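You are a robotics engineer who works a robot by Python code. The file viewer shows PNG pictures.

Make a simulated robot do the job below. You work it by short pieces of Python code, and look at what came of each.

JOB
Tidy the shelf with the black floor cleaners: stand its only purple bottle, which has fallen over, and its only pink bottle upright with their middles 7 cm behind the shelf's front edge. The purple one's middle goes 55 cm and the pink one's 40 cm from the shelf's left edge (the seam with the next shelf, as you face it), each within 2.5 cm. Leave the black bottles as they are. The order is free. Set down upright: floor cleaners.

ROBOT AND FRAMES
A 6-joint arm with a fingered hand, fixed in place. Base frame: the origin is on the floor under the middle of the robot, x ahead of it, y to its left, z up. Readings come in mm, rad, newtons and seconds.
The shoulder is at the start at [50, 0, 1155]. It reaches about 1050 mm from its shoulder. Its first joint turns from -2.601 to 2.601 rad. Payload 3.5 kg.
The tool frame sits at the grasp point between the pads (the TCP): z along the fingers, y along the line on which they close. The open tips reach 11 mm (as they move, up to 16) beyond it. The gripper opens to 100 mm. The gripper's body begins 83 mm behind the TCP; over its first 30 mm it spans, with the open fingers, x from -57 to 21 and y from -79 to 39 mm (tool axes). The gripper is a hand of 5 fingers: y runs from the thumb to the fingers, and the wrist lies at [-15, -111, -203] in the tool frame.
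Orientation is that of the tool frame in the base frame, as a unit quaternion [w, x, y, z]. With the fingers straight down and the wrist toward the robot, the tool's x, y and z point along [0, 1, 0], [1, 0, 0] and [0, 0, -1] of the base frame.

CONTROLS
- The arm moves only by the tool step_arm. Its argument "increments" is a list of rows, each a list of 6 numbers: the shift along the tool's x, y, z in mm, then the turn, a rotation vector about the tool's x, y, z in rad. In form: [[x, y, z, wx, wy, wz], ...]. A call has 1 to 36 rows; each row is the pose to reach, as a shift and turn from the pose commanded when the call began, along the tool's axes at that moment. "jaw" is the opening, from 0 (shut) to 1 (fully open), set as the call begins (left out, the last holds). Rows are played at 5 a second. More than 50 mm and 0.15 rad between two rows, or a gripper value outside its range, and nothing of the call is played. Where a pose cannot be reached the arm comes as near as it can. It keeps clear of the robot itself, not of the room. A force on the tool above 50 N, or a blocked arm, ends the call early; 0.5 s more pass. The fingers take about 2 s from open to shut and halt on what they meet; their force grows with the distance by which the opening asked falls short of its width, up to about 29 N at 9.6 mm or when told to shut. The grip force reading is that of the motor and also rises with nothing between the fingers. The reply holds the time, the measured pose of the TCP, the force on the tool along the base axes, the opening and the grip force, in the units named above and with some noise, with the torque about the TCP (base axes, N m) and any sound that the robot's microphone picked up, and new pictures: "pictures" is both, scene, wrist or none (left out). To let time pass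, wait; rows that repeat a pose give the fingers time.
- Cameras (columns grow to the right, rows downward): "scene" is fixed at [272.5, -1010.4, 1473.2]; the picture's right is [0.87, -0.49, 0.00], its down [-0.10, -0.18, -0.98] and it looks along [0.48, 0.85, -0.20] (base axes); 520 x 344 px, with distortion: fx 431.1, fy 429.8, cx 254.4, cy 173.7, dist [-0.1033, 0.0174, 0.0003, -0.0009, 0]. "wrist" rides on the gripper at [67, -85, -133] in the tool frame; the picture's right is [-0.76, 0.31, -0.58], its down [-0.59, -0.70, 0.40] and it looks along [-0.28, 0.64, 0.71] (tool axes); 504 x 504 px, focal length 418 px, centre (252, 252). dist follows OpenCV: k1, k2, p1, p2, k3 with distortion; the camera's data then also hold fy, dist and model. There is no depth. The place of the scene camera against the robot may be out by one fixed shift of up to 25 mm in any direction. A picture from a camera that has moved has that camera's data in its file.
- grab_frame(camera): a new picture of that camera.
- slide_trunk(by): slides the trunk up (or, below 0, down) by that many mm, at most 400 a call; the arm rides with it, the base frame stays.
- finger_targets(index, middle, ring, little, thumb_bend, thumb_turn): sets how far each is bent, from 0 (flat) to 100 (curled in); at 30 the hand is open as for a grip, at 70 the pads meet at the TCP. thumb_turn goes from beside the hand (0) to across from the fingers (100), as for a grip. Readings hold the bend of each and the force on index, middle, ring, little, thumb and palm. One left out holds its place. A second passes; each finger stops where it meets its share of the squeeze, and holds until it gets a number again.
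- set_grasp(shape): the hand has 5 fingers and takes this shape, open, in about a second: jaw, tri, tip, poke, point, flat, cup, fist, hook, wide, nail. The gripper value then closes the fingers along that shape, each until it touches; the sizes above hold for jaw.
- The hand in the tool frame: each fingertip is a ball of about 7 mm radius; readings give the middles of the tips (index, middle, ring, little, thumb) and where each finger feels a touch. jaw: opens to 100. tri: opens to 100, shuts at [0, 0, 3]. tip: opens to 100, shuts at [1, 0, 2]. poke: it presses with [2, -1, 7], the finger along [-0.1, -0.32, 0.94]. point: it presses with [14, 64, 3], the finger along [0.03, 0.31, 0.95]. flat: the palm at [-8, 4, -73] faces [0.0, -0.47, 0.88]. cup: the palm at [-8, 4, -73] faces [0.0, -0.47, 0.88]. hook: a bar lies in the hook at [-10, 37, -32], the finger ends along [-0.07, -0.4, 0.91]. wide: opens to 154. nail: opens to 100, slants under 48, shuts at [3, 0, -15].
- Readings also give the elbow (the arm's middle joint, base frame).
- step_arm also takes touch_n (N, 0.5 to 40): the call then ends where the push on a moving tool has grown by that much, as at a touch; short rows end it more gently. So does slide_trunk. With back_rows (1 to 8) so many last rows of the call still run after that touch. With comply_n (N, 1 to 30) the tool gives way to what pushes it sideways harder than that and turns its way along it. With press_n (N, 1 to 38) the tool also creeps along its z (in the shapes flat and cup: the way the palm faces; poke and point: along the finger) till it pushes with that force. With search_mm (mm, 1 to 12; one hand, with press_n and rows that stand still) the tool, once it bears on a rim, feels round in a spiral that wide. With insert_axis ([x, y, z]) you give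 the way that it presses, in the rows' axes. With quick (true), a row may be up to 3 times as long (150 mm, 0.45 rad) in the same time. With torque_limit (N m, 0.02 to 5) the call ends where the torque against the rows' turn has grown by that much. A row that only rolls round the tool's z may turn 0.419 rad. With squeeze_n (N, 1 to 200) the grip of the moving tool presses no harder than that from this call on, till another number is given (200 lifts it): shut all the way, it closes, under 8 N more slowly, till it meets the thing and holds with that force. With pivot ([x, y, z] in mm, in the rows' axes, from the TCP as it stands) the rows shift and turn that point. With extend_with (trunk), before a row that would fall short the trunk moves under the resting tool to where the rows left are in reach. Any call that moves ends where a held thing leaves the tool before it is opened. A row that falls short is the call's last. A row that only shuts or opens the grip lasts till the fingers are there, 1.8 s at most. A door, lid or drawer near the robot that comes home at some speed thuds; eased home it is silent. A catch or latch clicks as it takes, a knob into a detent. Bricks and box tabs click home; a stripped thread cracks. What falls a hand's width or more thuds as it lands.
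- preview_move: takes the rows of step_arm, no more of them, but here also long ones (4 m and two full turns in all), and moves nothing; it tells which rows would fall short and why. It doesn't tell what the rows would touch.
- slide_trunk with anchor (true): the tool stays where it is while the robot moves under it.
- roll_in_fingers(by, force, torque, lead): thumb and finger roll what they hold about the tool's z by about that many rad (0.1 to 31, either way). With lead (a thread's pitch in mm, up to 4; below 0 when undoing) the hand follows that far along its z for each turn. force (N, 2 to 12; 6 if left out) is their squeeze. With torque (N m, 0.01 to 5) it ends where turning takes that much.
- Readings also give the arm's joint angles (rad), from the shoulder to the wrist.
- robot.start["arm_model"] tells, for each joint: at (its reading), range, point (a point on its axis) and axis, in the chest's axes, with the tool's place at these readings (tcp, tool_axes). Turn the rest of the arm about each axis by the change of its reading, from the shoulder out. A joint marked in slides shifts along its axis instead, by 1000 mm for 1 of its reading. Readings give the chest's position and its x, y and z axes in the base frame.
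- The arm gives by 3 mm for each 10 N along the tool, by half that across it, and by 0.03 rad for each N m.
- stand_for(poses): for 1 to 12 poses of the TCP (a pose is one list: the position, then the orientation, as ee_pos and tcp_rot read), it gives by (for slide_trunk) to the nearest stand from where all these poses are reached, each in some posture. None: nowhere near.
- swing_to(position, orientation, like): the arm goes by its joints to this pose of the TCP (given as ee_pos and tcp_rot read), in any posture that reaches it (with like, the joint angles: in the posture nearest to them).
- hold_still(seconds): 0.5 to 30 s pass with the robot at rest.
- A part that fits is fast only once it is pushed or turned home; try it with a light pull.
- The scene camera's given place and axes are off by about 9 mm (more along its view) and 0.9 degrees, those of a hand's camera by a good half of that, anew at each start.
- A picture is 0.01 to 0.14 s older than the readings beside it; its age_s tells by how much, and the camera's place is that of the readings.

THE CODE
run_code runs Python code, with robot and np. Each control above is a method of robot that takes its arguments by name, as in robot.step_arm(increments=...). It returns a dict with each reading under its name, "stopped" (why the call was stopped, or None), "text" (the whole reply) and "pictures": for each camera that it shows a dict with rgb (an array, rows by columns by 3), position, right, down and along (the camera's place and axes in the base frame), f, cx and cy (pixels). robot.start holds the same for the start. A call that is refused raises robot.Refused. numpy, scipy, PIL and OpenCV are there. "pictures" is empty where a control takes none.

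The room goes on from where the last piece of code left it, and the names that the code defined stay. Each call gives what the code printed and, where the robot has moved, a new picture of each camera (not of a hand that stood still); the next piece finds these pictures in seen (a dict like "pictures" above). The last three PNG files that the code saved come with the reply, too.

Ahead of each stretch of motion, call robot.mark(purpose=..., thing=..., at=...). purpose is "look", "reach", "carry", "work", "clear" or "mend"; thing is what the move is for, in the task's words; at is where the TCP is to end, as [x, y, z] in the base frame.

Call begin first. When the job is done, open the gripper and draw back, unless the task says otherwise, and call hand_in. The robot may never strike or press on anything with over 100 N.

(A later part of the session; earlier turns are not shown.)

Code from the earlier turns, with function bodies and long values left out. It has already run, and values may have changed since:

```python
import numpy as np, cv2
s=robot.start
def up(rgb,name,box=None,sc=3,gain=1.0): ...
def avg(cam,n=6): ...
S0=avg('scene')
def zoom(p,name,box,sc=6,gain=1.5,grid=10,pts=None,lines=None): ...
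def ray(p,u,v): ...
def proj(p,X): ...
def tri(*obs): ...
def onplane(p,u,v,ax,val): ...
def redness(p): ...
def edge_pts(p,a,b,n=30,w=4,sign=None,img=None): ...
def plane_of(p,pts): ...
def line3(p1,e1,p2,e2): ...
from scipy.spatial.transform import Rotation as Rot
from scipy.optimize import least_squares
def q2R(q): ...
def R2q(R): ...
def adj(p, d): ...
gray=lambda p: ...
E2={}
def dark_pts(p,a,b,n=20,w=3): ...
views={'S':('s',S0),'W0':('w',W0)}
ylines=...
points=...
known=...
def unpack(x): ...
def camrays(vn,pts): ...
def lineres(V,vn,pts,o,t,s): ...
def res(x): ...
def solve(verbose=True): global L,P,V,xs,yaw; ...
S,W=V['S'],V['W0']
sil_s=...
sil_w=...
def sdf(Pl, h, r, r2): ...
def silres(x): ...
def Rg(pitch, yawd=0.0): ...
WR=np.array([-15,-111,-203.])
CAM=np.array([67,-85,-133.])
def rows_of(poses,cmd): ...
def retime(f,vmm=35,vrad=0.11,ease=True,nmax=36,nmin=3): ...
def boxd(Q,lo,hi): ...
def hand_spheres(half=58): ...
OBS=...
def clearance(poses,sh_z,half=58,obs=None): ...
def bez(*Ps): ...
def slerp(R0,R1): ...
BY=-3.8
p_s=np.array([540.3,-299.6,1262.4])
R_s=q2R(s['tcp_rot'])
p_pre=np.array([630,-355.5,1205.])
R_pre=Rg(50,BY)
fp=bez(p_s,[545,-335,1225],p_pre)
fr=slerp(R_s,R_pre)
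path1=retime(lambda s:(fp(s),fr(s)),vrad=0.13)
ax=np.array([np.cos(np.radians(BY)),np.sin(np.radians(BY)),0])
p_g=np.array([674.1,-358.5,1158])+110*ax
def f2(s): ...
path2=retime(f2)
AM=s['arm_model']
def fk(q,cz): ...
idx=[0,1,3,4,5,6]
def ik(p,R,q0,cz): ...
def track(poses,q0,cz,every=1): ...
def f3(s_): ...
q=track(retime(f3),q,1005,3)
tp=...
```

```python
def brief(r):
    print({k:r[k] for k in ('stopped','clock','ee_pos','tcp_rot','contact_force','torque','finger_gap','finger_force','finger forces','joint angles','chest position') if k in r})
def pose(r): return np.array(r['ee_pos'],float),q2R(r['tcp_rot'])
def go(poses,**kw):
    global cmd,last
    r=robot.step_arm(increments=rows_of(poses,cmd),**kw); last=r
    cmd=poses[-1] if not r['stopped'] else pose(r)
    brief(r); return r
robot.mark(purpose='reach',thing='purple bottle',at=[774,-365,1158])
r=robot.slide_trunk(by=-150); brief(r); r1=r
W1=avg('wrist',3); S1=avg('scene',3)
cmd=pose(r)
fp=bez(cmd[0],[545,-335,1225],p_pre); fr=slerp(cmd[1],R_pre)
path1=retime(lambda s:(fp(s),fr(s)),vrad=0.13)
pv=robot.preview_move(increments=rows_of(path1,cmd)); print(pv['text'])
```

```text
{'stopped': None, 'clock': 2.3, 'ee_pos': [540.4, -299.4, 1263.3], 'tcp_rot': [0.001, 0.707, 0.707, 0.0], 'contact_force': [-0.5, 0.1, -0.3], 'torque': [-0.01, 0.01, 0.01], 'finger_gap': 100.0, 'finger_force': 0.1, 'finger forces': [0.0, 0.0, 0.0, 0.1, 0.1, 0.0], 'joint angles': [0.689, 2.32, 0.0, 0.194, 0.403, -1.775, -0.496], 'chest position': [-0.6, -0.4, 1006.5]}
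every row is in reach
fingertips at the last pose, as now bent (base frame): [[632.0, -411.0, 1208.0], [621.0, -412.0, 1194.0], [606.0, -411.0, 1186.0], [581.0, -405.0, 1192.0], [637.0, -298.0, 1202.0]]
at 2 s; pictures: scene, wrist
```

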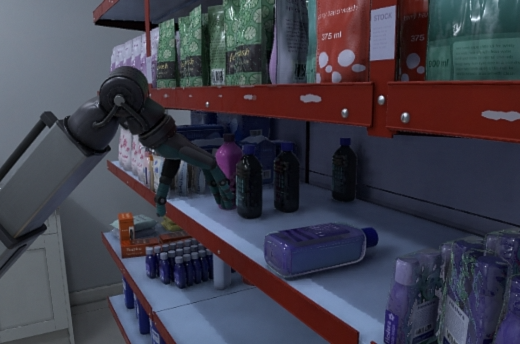

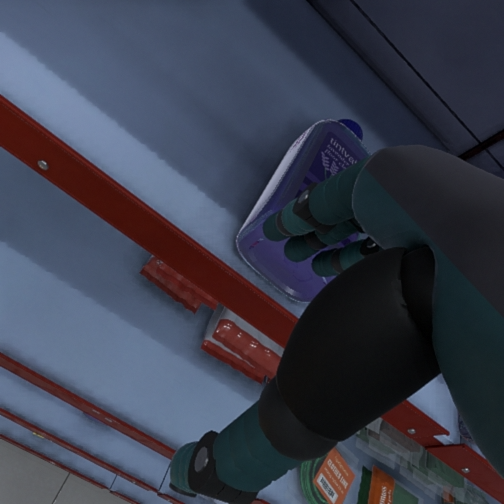

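```python
p1,R1=pose(r1)
w=p1+R1@WR
def circ(p,c,rad):
    d=c-p['position'];d/=np.linalg.norm(d);a=np.cross(d,[0,0,1]);a/=np.linalg.norm(a);b=np.cross(d,a)
    return proj(p,[c+rad*(a*np.cos(t)+b*np.sin(t)) for t in np.linspace(0,2*np.pi,40)])
tips1=np.array([p1+R1@np.array(t) for t in r1['fingertips']])
zoom(S1,'a.png',(20,50,250,240),sc=6,gain=1.8,pts=proj(V['S'],np.vstack([w,p1+R1@CAM,tips1])),lines=[circ(V['S'],w,50),circ(V['S'],w,40)])
zoom(W1,'b.png',(0,0,504,504),sc=2.6,grid=20)
zoom(W1,'c.png',(370,380,504,504),sc=8,grid=10)
```

```text
at 2 s; pictures: a.png, b.png, c.png
```

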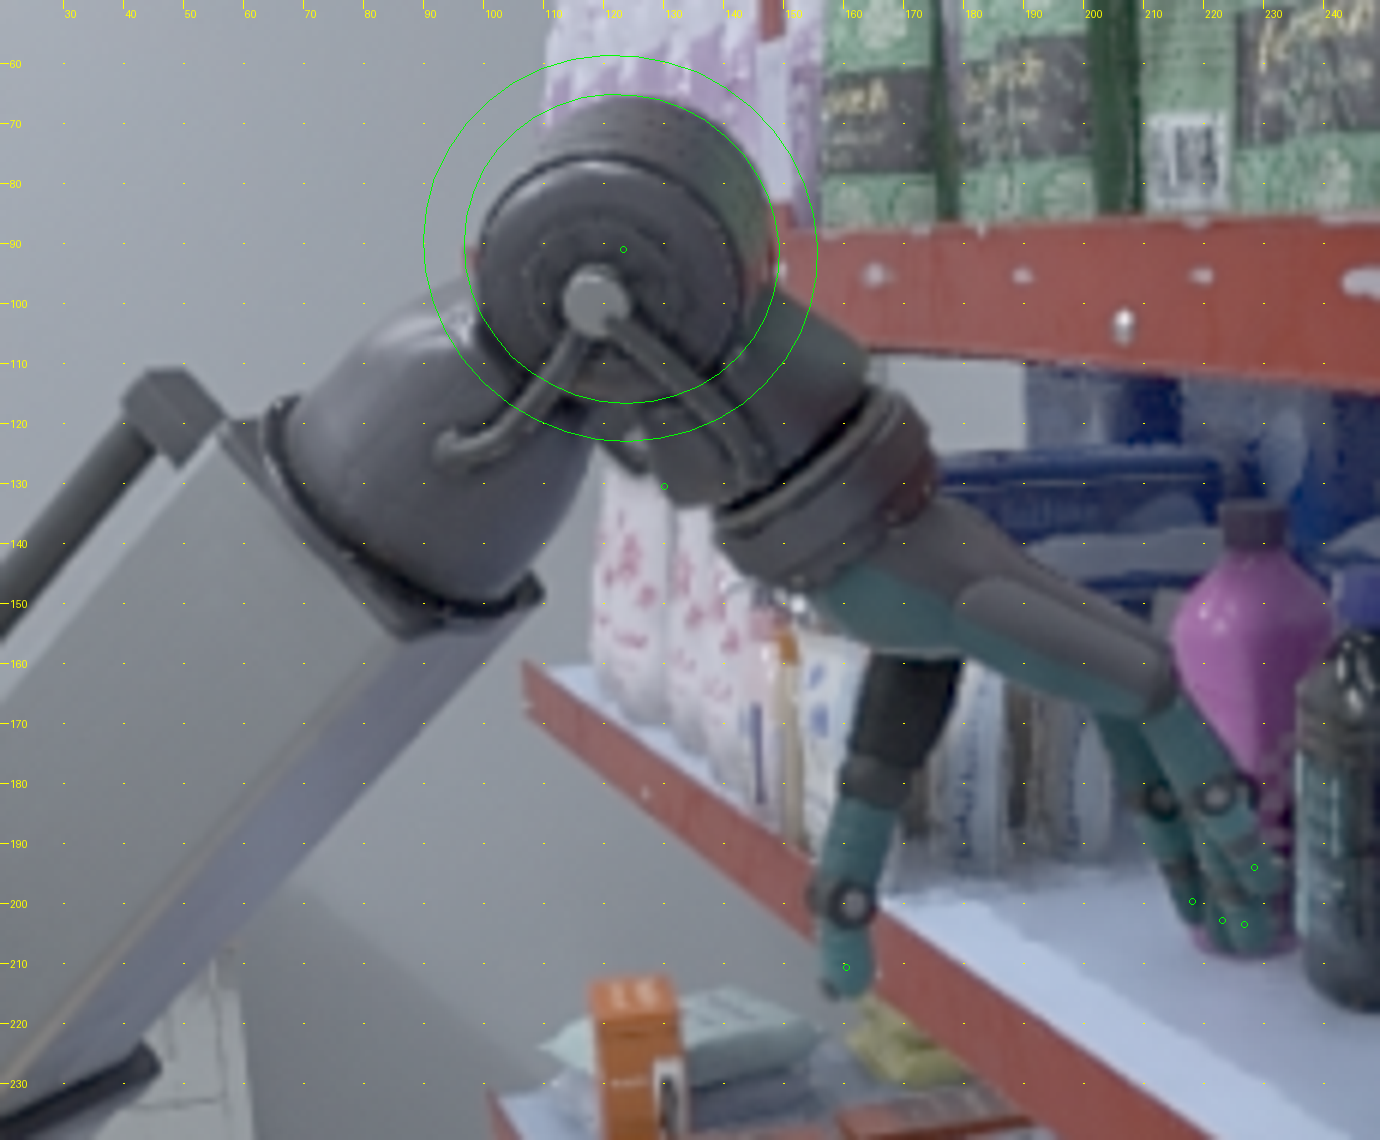

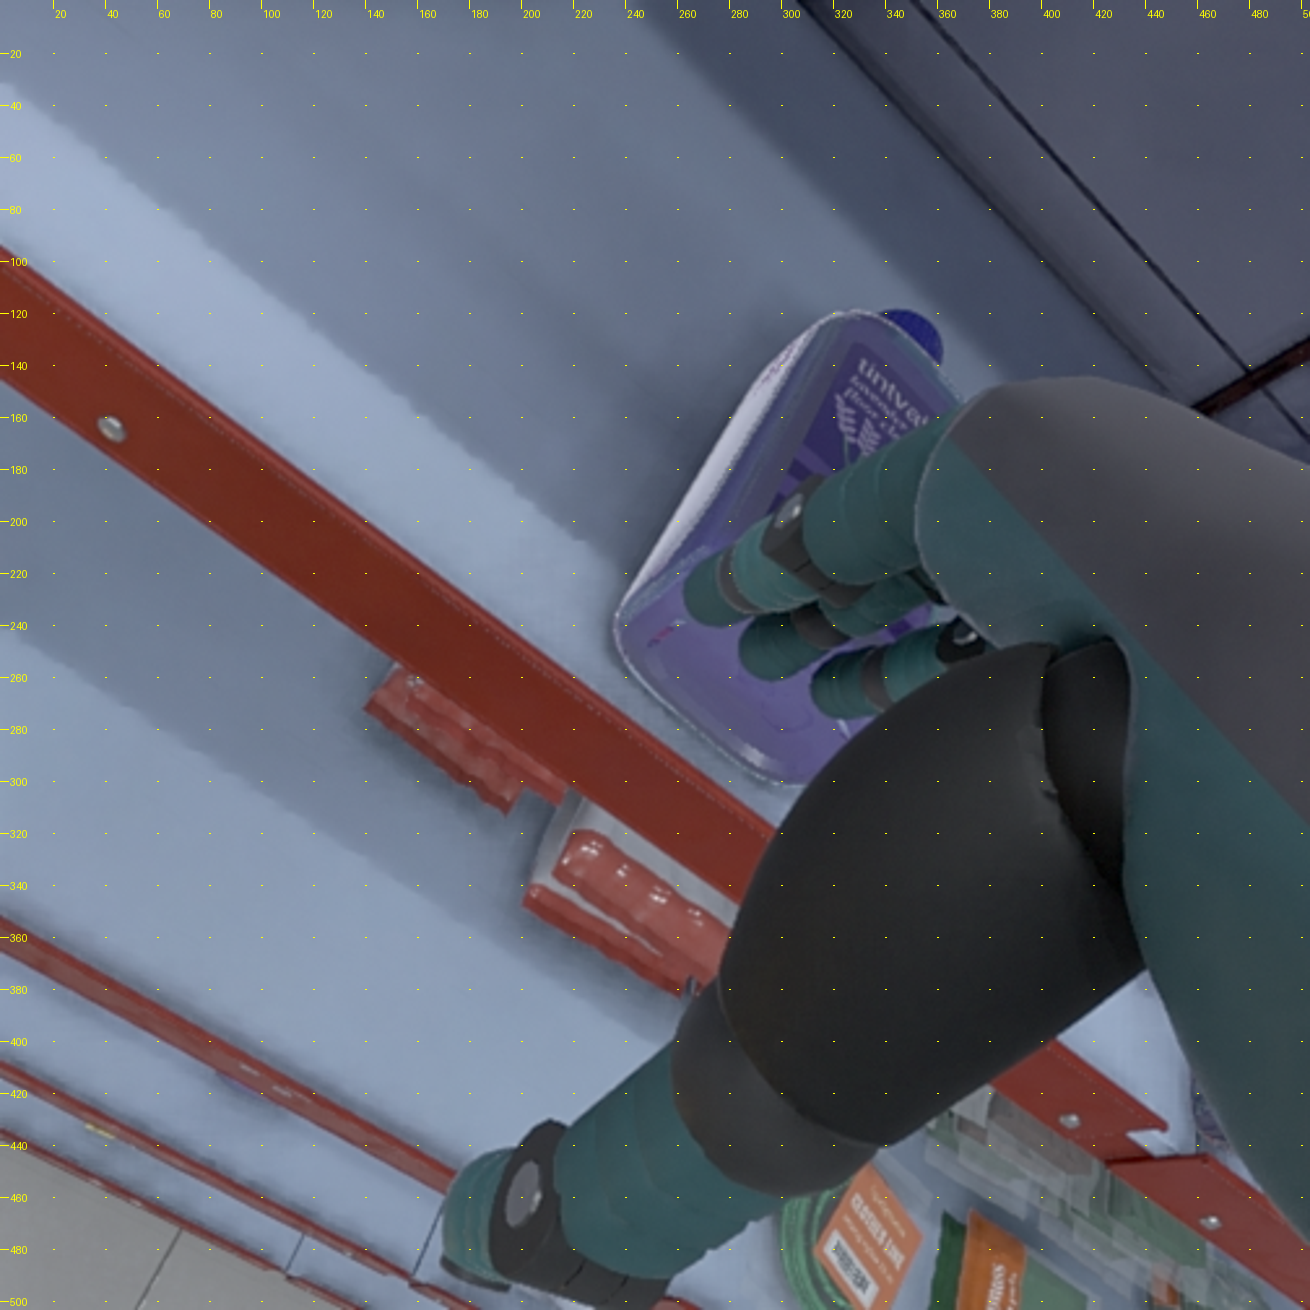

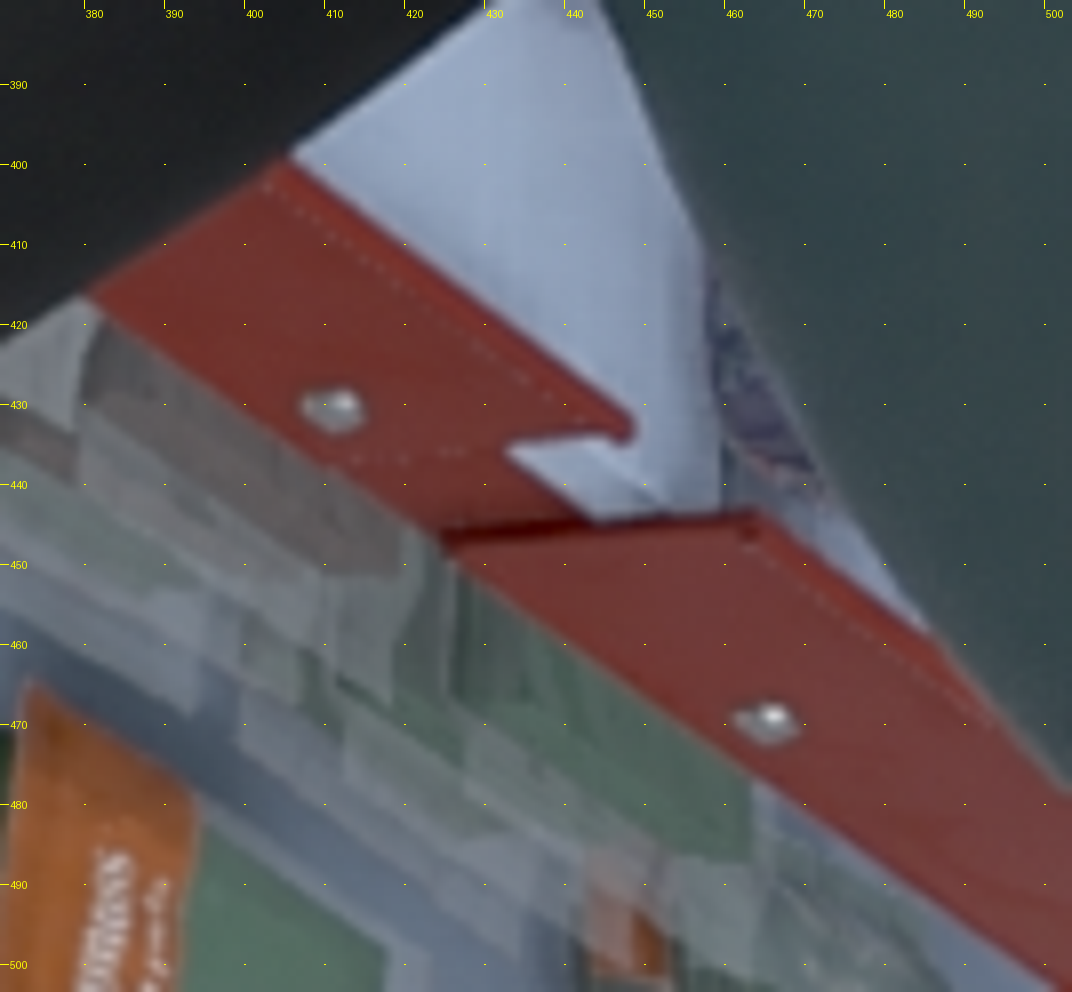

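```python
views['W1']=('w',W1)
ylines['top'][1].append(('W1',np.vstack([edge_pts(W1,(3,95),(292,315)),edge_pts(W1,(410,402),(444,428),n=6,w=3)]),.4))
ylines['bot'][1].append(('W1',np.vstack([edge_pts(W1,(3,146),(135,243)),edge_pts(W1,(385,420),(495,499),n=8,w=3)]),.4))
ylines['back'][1].append(('W1',dark_pts(W1,(356,4),(470,135),w=4),.6))
ylines['backbase']=([1205,1120],[('S',E2['s_backbase'],.5),('W1',dark_pts(W1,(311,4),(440,138),w=4),1.)])
points['rivet'][1].append(('W1',42.3,164.5,.7))
points['railend'][1].append(('W1',464,443.5,1.))
points['rivR2']=([653,-689,1102],[('W0',362.5,471,.7),('W1',465.5,470,.7)])
points['endR']=([655,-611,1135],[('S',357.5,331,1.),('W0',340,442,1.5),('W1',448.5,433,1.)])
points['rivU']=([624,-181,1435],[('S',206.8,103.7,.7),('W0',132,-2,5)])
known+=[('S',tips1[0],(218.2,200),1.2),('S',tips1[4],(160.5,211.5),1.),('S',tips1[2],(227,203.8),1.2)]
YAWS=0.003
solve()
S,W=V['S'],V['W0']
xf=L['bot'][0]
print('rivR',onplane(V['W1'],411,430.5,0,xf-1.5),'rivL',onplane(S,165,211,0,xf-1.5),onplane(S,158,205.5,0,xf-1.5),'gap',onplane(S,162.7,201,0,xf+1),'far',onplane(S,107,163,0,xf))
print('back seam L',onplane(S,306.5,182.5,2,L['backbase'][1]),'R',onplane(V['W1'],480,147,0,L['back'][0]))
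sil_w1=[(235.5,243),(238,230),(250,208),(270,173),(290,144),(240,257),(255,273),(280,293),(295,300),(305,301)]
def silres(x):
    bx,by,bz,ya,w,t,r,r2=x
    R=Rot.from_euler('z',ya).as_matrix(); out=[]
    for p,pts in((V['S'],sil_s),(V['W0'],sil_w),(V['W1'],sil_w1)):
        for u,v in pts:
            o,d=ray(p,u,v); s0=(np.array([750,-370,1160])-o)@d
            Q=o+np.arange(s0-200,s0+200,1.)[:,None]*d
            Pl=(Q-[bx,by,bz])@R
            Pl=Pl[Pl[:,0]<215]
            out.append(sdf(Pl,np.array([0,w/2,t/2]),r,r2).min())
    return np.r_[out,(bz+t/2-P['l'][2])/2,(r-18)/10,(r2-8)/5]
sol=least_squares(silres,[675,-370,1160,0,90,65,18,8]); print(list(sol.x.round(3)),sol.fun.round(1))
```

```text
cost 32.3 scene [-3.5  5.1 11.7] [0.53 0.12 0.68] wrist [ 1.8  1.7 -3.5] [-0.39 -0.17 -0.18] yaw -0.01 +- 0.15
top [ 654.4 1139.2] [2.  2.1]
bot [ 652.4 1090.6] [2.  2.5]
ubot [ 625.2 1422.6] [2.1 1.1]
utop [ 625.4 1473.2] [2.7 1.1]
back [1136.1 1191.6] [84.3 26.6]
l2 [597.4 785.2] [ 3.8 11.2]
backbase [1185.4 1130.1] [271.8 100. ]
rivet [ 651.  -162.5 1106. ] [1.6 1.8 2.1]
one [ 758.1 -381.  1196.4] [2.5 2.  2.3]
l [ 759.  -392.6 1194.8] [2.1 1.7 1.9]
stripe [ 700.6 -395.5 1193. ] [1.9 1.7 2.1]
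railend [ 654.5 -635.7 1138.4] [1.9 2.5 2.1]
rivR2 [ 651.6 -688.7 1105.5] [3.1 5.7 4.6]
endR [ 653.5 -609.8 1138.5] [1.9 2.5 2.1]
rivU [ 625.8 -181.7 1435.8] [2.  2.5 1.6]
rivR [ 650.9 -593.5 1106.5] rivL [ 650.9  218.4 1106.3] [ 650.9  288.8 1106.8] gap [ 653.4  244.2 1131.3] far [ 652.4 1118.4 1123.1]
back seam L [1181.2  226.9 1130.1] R [1136.1 -613.4 1187.1]
[np.float64(672.364), np.float64(-359.05), np.float64(1159.608), np.float64(-0.066), np.float64(94.854), np.float64(74.511), np.float64(26.075), np.float64(13.857)] [ 1.2  0.3  0.1  0.2 -0.6  0.7 -0.8 -0.5  0.2  0.5  0.7  1.   0.1  0.8
 -0.  -0.  -0.3 -0.6 -0.7  0.2 -0.1 -0.7 -1.4  0.2  0.5 -0.2 -1.   0.5
  1.  -0.   0.3  0.2  0.1 -0.4 -1.  -0.9 -0.1  0.9  2.  -0.  -0.5  0.8
 -0.1 -0.7 -0.8  1.   0.8  1.2]
at 2 s; pictures: none, as the robot has not moved
```

```python
r=go(path1); r2a=r
r=robot.set_grasp(shape='wide'); brief(r); print(r['fingertips'],r['bend']); r2=r
W2=avg('wrist',3); S2=avg('scene',3)
def cal(p): return adj(p,xs[6:12])
def bottle_lines(base,R,w=95,t=74.5,r=25,Lb=200,Lc=242):
    # R columns: long axis, width axis, thickness axis
    th=np.linspace(0,2*np.pi,41); 
    sec=np.c_[np.sign(np.cos(th))*(w/2-r)+r*np.cos(th),np.sign(np.sin(th))*(t/2-r)+r*np.sin(th)]
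    sec=np.vstack([sec,sec[:1]])
    Ls=[base+np.c_[np.full(len(sec),a),sec]@R.T for a in (12,100,Lb-15)]
    Ls.append(base+np.c_[np.full(41,Lc),19*np.cos(th),19*np.sin(th)]@R.T)
    return Ls
B0=np.array([672.4,-359.0,1159.6]); RB0=Rot.from_euler('z',BY,degrees=True).as_matrix()
p2,R2=pose(r2); tips2=np.array([p2+R2@np.array(t) for t in r2['fingertips']])
zoom(W2,'a.png',(0,0,504,504),sc=2.4,grid=20,lines=[proj(cal(W2),l) for l in bottle_lines(B0,RB0)],pts=proj(cal(W2),tips2))
zoom(S2,'b.png',(100,100,400,320),sc=4.5,grid=20,lines=[proj(V['S'],l) for l in bottle_lines(B0,RB0)]+[circ(V['S'],p2+R2@WR,45)],pts=proj(V['S'],tips2))
```

```text
{'stopped': None, 'clock': 6.7, 'ee_pos': [629.8, -354.7, 1204.9], 'tcp_rot': [0.011, 0.938, -0.033, 0.344], 'contact_force': [-0.7, 0.0, -1.1], 'torque': [0.01, 0.02, 0.0], 'finger_gap': 100.0, 'finger_force': 0.0, 'finger forces': [0.0, 0.0, 0.1, 0.1, 0.0, 0.0], 'joint angles': [0.483, 2.168, 0.0, 0.131, -0.361, -1.323, 1.33], 'chest position': [-0.5, -0.3, 1006.5]}
{'stopped': None, 'clock': 7.6, 'ee_pos': [629.7, -354.7, 1204.9], 'tcp_rot': [0.011, 0.938, -0.033, 0.344], 'contact_force': [0.4, 0.2, 0.4], 'torque': [-0.02, 0.01, -0.01], 'finger_gap': 151.7, 'finger_force': 0.0, 'finger forces': [0.1, 0.0, 0.1, 0.1, 0.0, 0.0], 'joint angles': [0.483, 2.168, 0.0, 0.131, -0.361, -1.323, 1.33], 'chest position': [-0.5, -0.3, 1006.5]}
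[[5.8, 79.2, -18.5], [-11.6, 82.6, -16.0], [-28.8, 82.8, -17.6], [-45.7, 73.8, -39.5], [-1.3, -84.0, -13.0]] [13.0, 14.0, 11.0, 0.0, 0.0, 100.0]
at 8 s; pictures: scene, wrist, a.png, b.png
```

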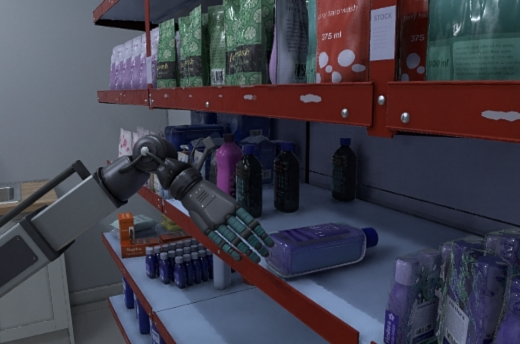

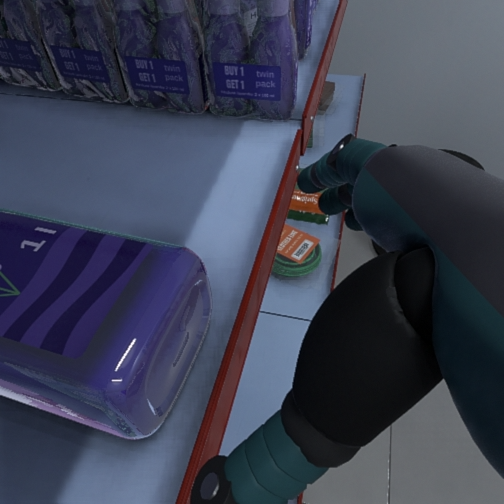

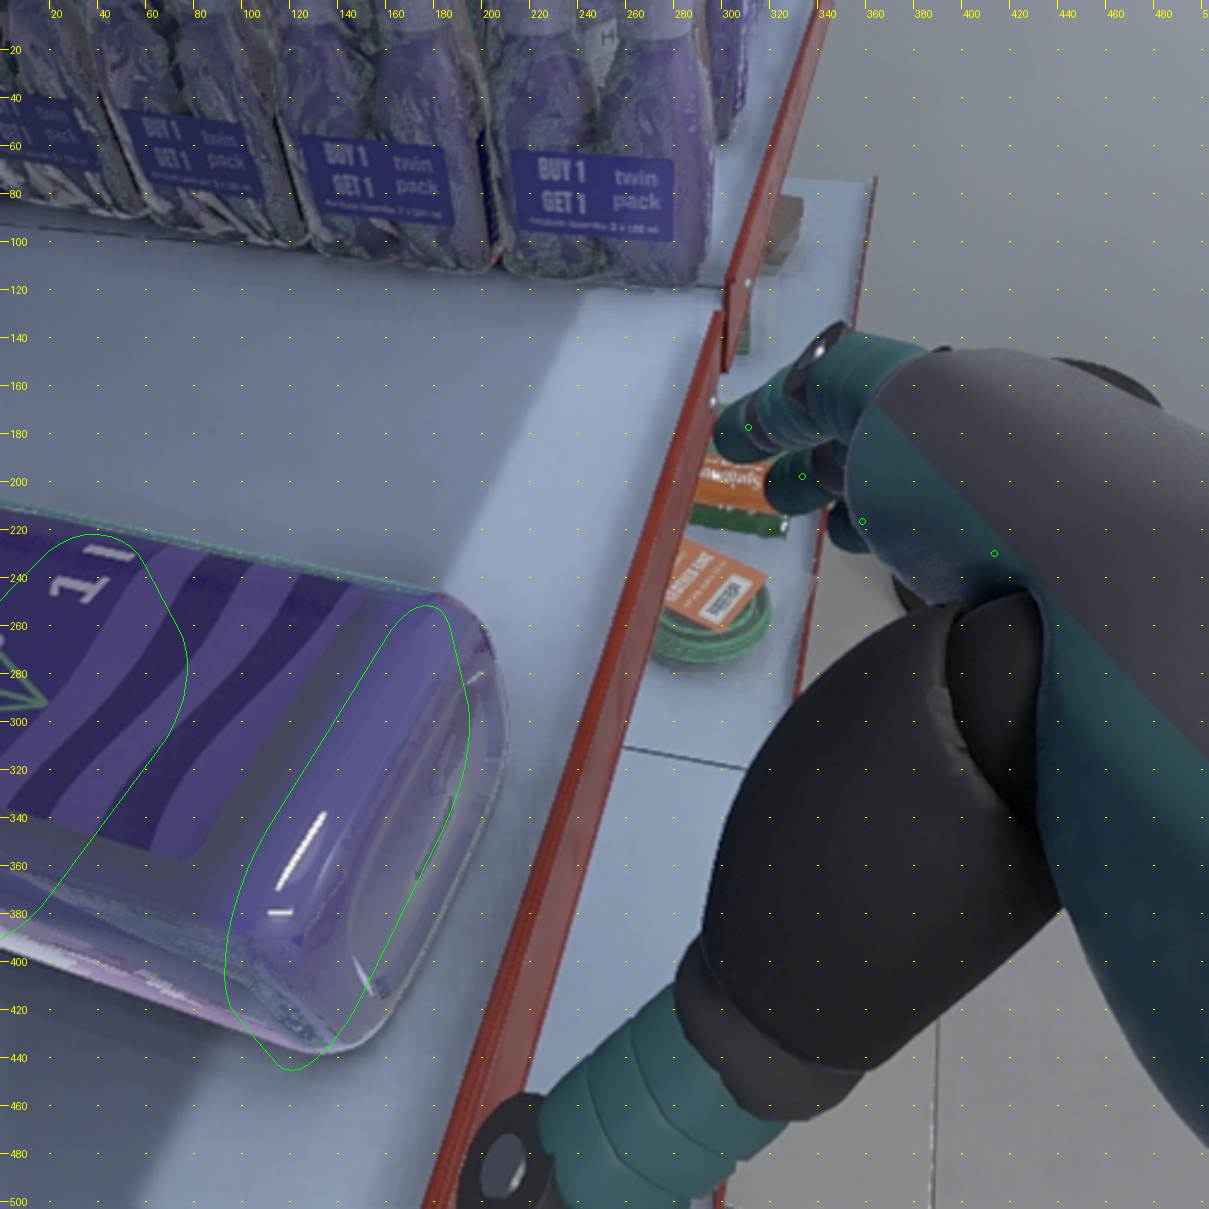

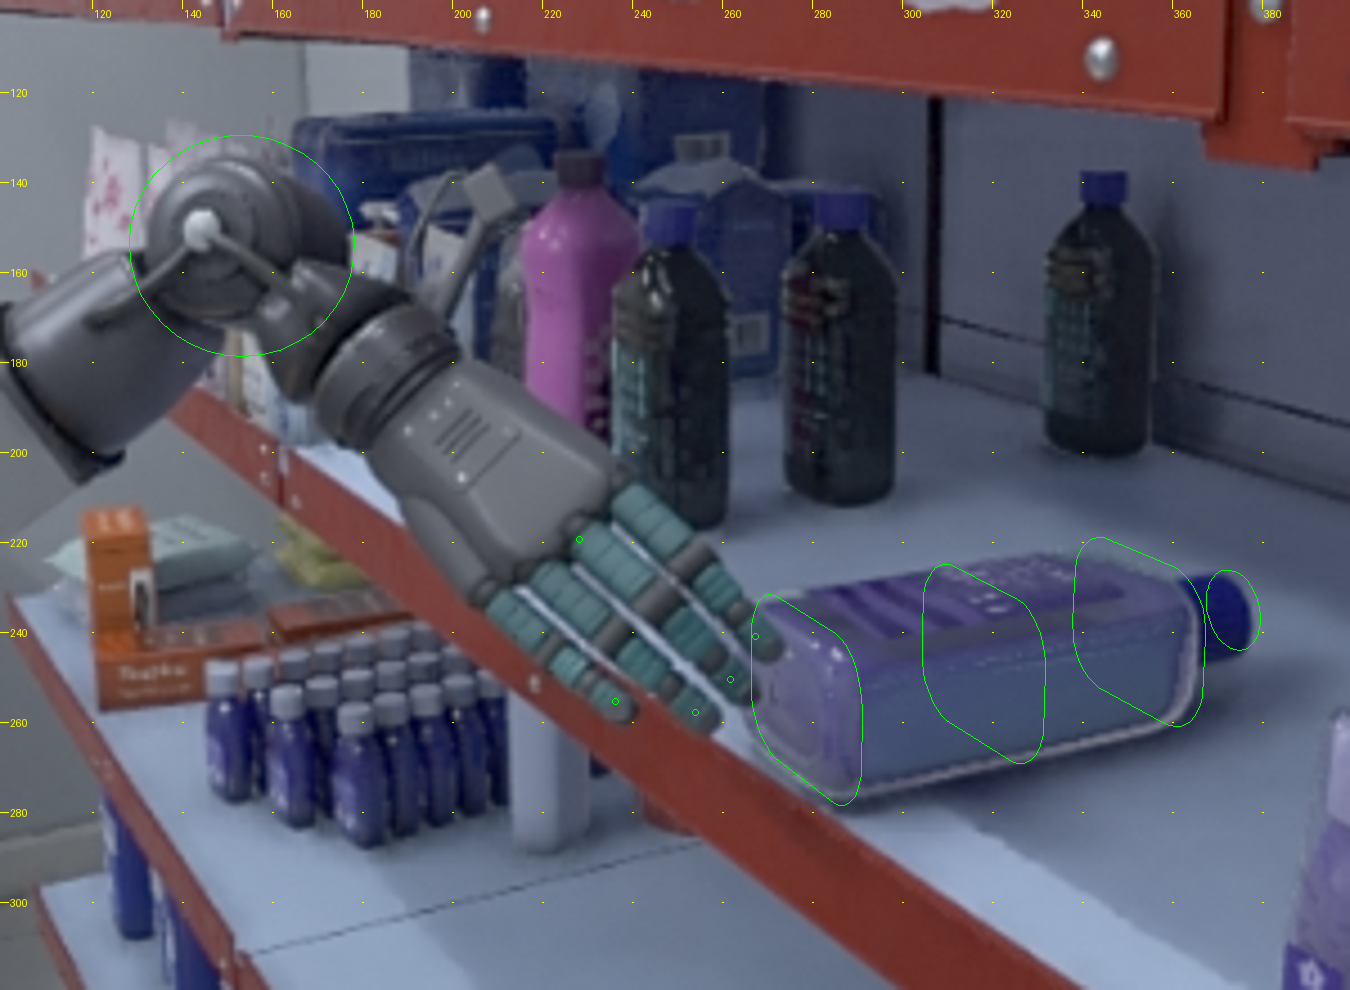

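```python
views['W2']=('w',W2)
ylines['top'][1].append(('W2',np.vstack([edge_pts(W2,(295,135),(177,497)),edge_pts(W2,(336,5),(303,110),n=8,w=3)]),.5))
ylines['bot'][1].append(('W2',edge_pts(W2,(286,215),(219,450),w=3),.8))
points['one'][1].append(('W2',32,240,2.5))
points['l'][1].append(('W2',44.5,230,1.5))
points['endR'][1].append(('W2',297,129,1.5))
points['railend'][1].append(('W2',303.5,114,1.5))
points['rivR2'][1].append(('W2',311,117,1.))
points['rivR']=([651,-593,1106],[('W1',411,430.5,.7),('W2',296.5,166.5,1.)])
points['stem']=([770,-350,1196],[('W0',233.3,252,1.),('W2',19,293.5,1.5)])
known+=[('S',tips2[0],(268,241.5),1.2),('S',tips2[2],(254,258),1.2),('S',tips2[3],(236.3,256),1.)]
solve()
sil_w2=[(2,208.5),(60,220.5),(120,233),(180,246.5),(196,255),(206,272),(211,295),(208,320),(198,350),(182,390),(165,420),(152,434),(138,438.5),(120,435),(80,421),(40,407),(2,394)]
def silres(x):
    bx,by,bz,ya,w,t,r,r2=x
    R=Rot.from_euler('z',ya).as_matrix(); out=[]
    for p,pts in((V['S'],sil_s),(V['W0'],sil_w),(V['W1'],sil_w1),(V['W2'],sil_w2)):
        for u,v in pts:
            o,d=ray(p,u,v); s0=(np.array([750,-370,1160])-o)@d
            Q=o+np.arange(s0-200,s0+200,1.)[:,None]*d
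            Pl=(Q-[bx,by,bz])@R
            Pl=Pl[Pl[:,0]<215]
            out.append(sdf(Pl,np.array([0,w/2,t/2]),r,r2).min())
    return np.r_[out,(bz+t/2-P['stem'][2])/2,(r-18)/10,(r2-8)/5]
sol=least_squares(silres,[675,-370,1160,0,90,65,18,8]); print([float(a) for a in sol.x.round(3)],sol.fun.round(1))
xf=L['bot'][0]; S=V['S']
print('rivL',onplane(S,165,211,0,xf-1.5),onplane(S,158,205.5,0,xf-1.5),'gap',onplane(S,162.7,201,0,xf+1),'far',onplane(S,107,163,0,xf))
```

```text
cost 38.3 scene [-3.7  4.8 13.6] [0.51 0.1  0.71] wrist [ 1.3  1.7 -4.1] [-0.56 -0.07 -0.25] yaw -0.01 +- 0.14
top [ 652.2 1141. ] [1.4 1.3]
bot [ 649.1 1094.3] [1.5 1.6]
ubot [ 624.3 1422.5] [2. 1.]
utop [ 625.1 1472.9] [2.5 1. ]
back [1132.3 1192.3] [81.2 25.6]
l2 [594.1 792.2] [ 3.2 10.2]
backbase [1199.8 1124.3] [271.7 100.1]
rivet [ 649.1 -163.8 1107.4] [1.2 1.3 1.6]
one [ 756.2 -382.3 1198. ] [1.7 1.4 1.7]
l [ 757.2 -393.3 1195.5] [1.4 1.1 1.4]
stripe [ 699.  -396.2 1193.8] [1.5 1.4 1.8]
railend [ 652.3 -635.9 1140.1] [1.2 1.8 1.4]
rivR2 [ 650.3 -690.8 1106. ] [1.6 3.8 2.8]
endR [ 652.1 -610.2 1139.8] [1.2 1.7 1.4]
rivU [ 625.4 -181.8 1435.5] [2.  2.3 1.5]
rivR [ 650.3 -596.2 1106.4] [1.7 3.8 3. ]
stem [ 748.7 -354.3 1191.1] [7.  3.7 7.8]
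[670.044, -360.135, 1160.666, -0.064, 93.863, 72.899, 23.884, 14.193] [ 0.5 -0.2 -0.5 -0.6 -0.6  0.7 -0.9 -0.7  0.   0.4  0.6  1.   0.1  1.
  0.1  0.1 -0.3 -0.4 -0.3  0.7  0.4 -0.4 -1.2  0.2  0.7  0.  -1.   0.2
  1.  -0.1 -0.1 -0.2 -0.2 -0.7 -1.2 -0.7  0.5  1.5  2.4  0.2 -0.5  0.9
  0.1 -1.3 -1.4  0.4  0.6  0.7  0.3  0.1  0.7  1.  -0.8  0.2  1.2  0.1
  0.4 -0.1 -0.7 -0.8 -0.9 -0.9  3.   0.6  1.2]
rivL [ 647.6  208.9 1109.5] [ 647.6  278.6 1110. ] gap [ 650.1  234.4 1134.2] far [ 649.1 1101.4 1126.1]
at 8 s; pictures: none, as the robot has not moved
```

```python
BY=-3.7; B0=np.array([670.0,-360.1,1160.7]); RB0=Rot.from_euler('z',BY,degrees=True).as_matrix(); ax=RB0[:,0]
OBS={'upper':([622,-2000,1421],[1300,2000,1900]),'lip':([648,-2000,1090],[654,2000,1142]),'shelf':([652,-2000,1090],[1300,2000,1124])}
_hs=hand_spheres
def hand_spheres(half=58):
    return [(c,45 if n=='wrist' else r,n) for c,r,n in _hs(half)]
PG=78; GH=103
p_g=B0+GH*ax+[0,0,0.5]; R_g=Rg(PG,BY)
pa=cmd[0].copy()
def f2(s_):
    p=pa+(p_g-pa)*s_
    p[2]=pa[2]+(p_g[2]-pa[2])*(1-(1-s_)**1.5)
    return p,Rg(50+(PG-50)*s_,BY)
path2=retime(f2,vmm=22)
o=dict(OBS); o['bottle']=([670,-400,1124],[870,-325,1197])
print(p_g,len(path2),clearance(path2,1006,half=72,obs=o))
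pv=robot.preview_move(increments=rows_of(path2,cmd)); print(pv['text'])
if 'every row is in reach' in pv['text']:
    r=go(path2,jaw=0.85); r3=r; print(r['fingertips'])
    W3=avg('wrist',3); S3=avg('scene',3)
    p3,R3=pose(r3); tips3=np.array([p3+R3@np.array(t) for t in r3['fingertips']]); print(tips3.round(0))
    zoom(S3,'b.png',(160,100,420,320),sc=5,grid=20,lines=[circ(V['S'],p3+R3@WR,45)],pts=proj(V['S'],tips3))
```

```text
[ 772.78530868 -366.74682775 1161.2       ] 10 {'upper': (19.4, 'wrist', 9), 'lip': (18.5, 'finger', 3), 'shelf': (22.0, 'finger', 9), 'bottle': (-0.8, 'finger', 5), 'reach': (617, 800, 34)}
every row is in reach
fingertips at the last pose, as now bent (base frame): [[771.0, -447.0, 1179.0], [755.0, -449.0, 1172.0], [737.0, -448.0, 1172.0], [716.0, -437.0, 1188.0], [776.0, -283.0, 1172.0]]
{'stopped': None, 'clock': 10.1, 'ee_pos': [774.6, -367.2, 1159.3], 'tcp_rot': [0.002, 0.994, -0.033, 0.103], 'contact_force': [0.6, 0.3, -0.5], 'torque': [-0.02, 0.01, 0.01], 'finger_gap': 130.5, 'finger_force': 0.0, 'finger forces': [0.0, 0.0, 0.0, 0.0, 0.0, 0.0], 'joint angles': [0.358, 2.021, 0.0, 0.321, -0.555, -1.614, 1.208], 'chest position': [-0.1, 0.3, 1006.7]}
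[[6.1, 71.4, -10.2], [-11.3, 72.0, -6.3], [-28.2, 73.5, -9.4], [-43.9, 67.3, -32.2], [0.0, -73.2, -4.1]]
[[ 774. -439. 1170.]
 [ 758. -438. 1163.]
 [ 740. -439. 1163.]
 [ 721. -431. 1182.]
 [ 779. -294. 1164.]]
at 10 s; pictures: scene, wrist, b.png
```

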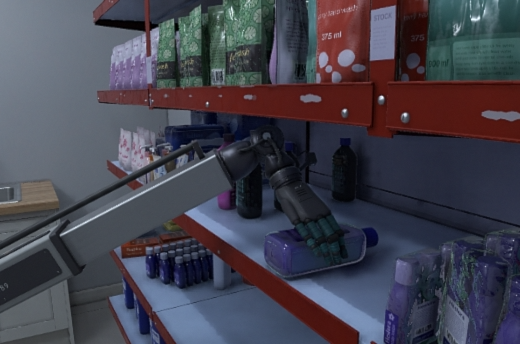

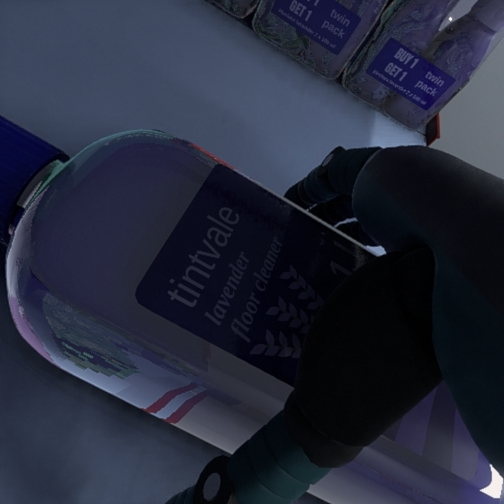

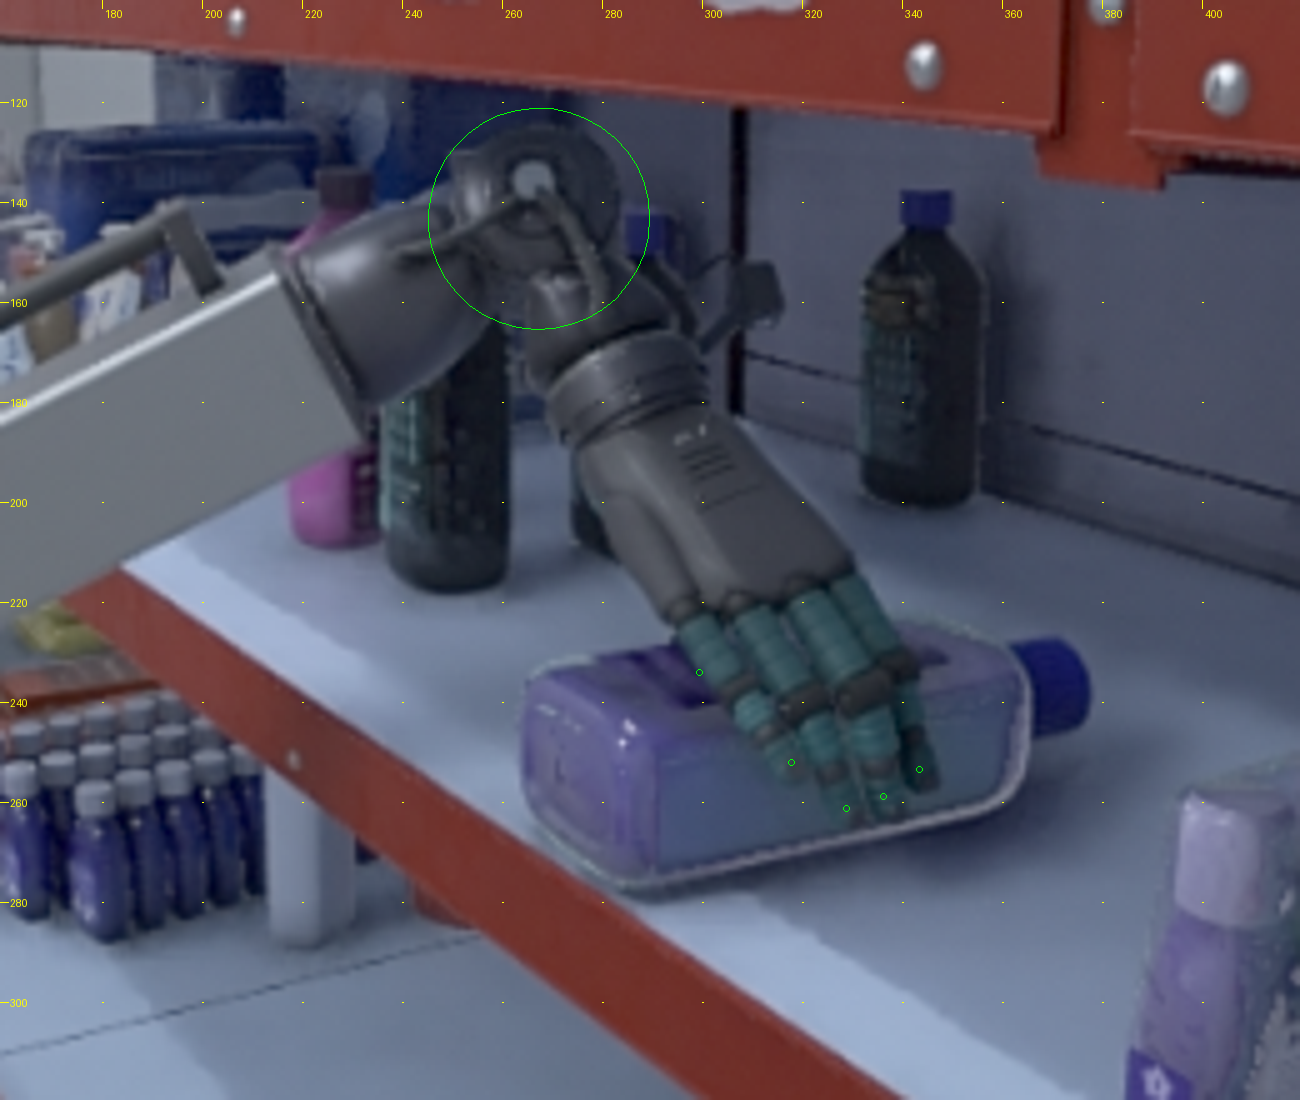

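```python
r=go([cmd]*3,jaw=0.0); r4=r; print(r['text'])
W4=avg('wrist',3); S4=avg('scene',3)
zoom(S4,'b.png',(240,160,400,300),sc=7,grid=20)
zoom(W4,'a.png',(0,0,504,504),sc=2,grid=50,gain=2.2)
```

```text
{'stopped': None, 'clock': 13.2, 'ee_pos': [774.1, -367.5, 1161.1], 'tcp_rot': [0.001, 0.994, -0.031, 0.104], 'contact_force': [-0.6, -3.1, 1.5], 'torque': [0.1, 0.02, 0.12], 'finger_gap': 90.1, 'finger_force': 28.9, 'finger forces': [17.1, 7.9, 6.3, 0.2, 27.9, 0.1], 'joint angles': [0.36, 2.023, 0.0, 0.321, -0.55, -1.613, 1.204], 'chest position': [-0.3, 0.1, 1006.7]}
clock: 13.2
ee_pos: [774.1, -367.5, 1161.1]
tcp_rot: [0.001, 0.994, -0.031, 0.104]
contact_force: [-0.6, -3.1, 1.5]
mean force: [-0.14, -1.62, 1.03]
torque: [0.1, 0.02, 0.12]
finger_gap: 90.1
finger_force: 28.9
shape: wide
bend: [33.0, 37.0, 30.0, 30.0, 37.0, 98.0]
finger forces: [17.1, 7.9, 6.3, 0.2, 27.9, 0.1]
fingertips: [[5.6, 54.1, 0.4], [-11.0, 48.1, 3.6], [-28.1, 58.4, -0.3], [-42.4, 54.8, -23.9], [0.3, -49.6, 2.8]]
touch: [[6.9, 43.8, -20.0], [-10.9, 44.3, 4.4], [-29.0, 44.4, -28.3], -, [0.5, -45.8, 3.5]]
joint angles: [0.36, 2.023, 0.0, 0.321, -0.55, -1.613, 1.204]
elbow: [641.9, -222.5, 1313.0]
joints allow a turn about the tool's z of: [0.0, -2.094]
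trunk travel left (down, up): [-500.0, 210.0]
chest position: [-0.3, 0.1, 1006.7]
chest axes: [[1.0, 0.0, 0.0006], [0.0, 1.0, 0.0002], [-0.0006, -0.0002, 1.0]]
at 13 s; pictures: scene, wrist, b.png, a.png
```

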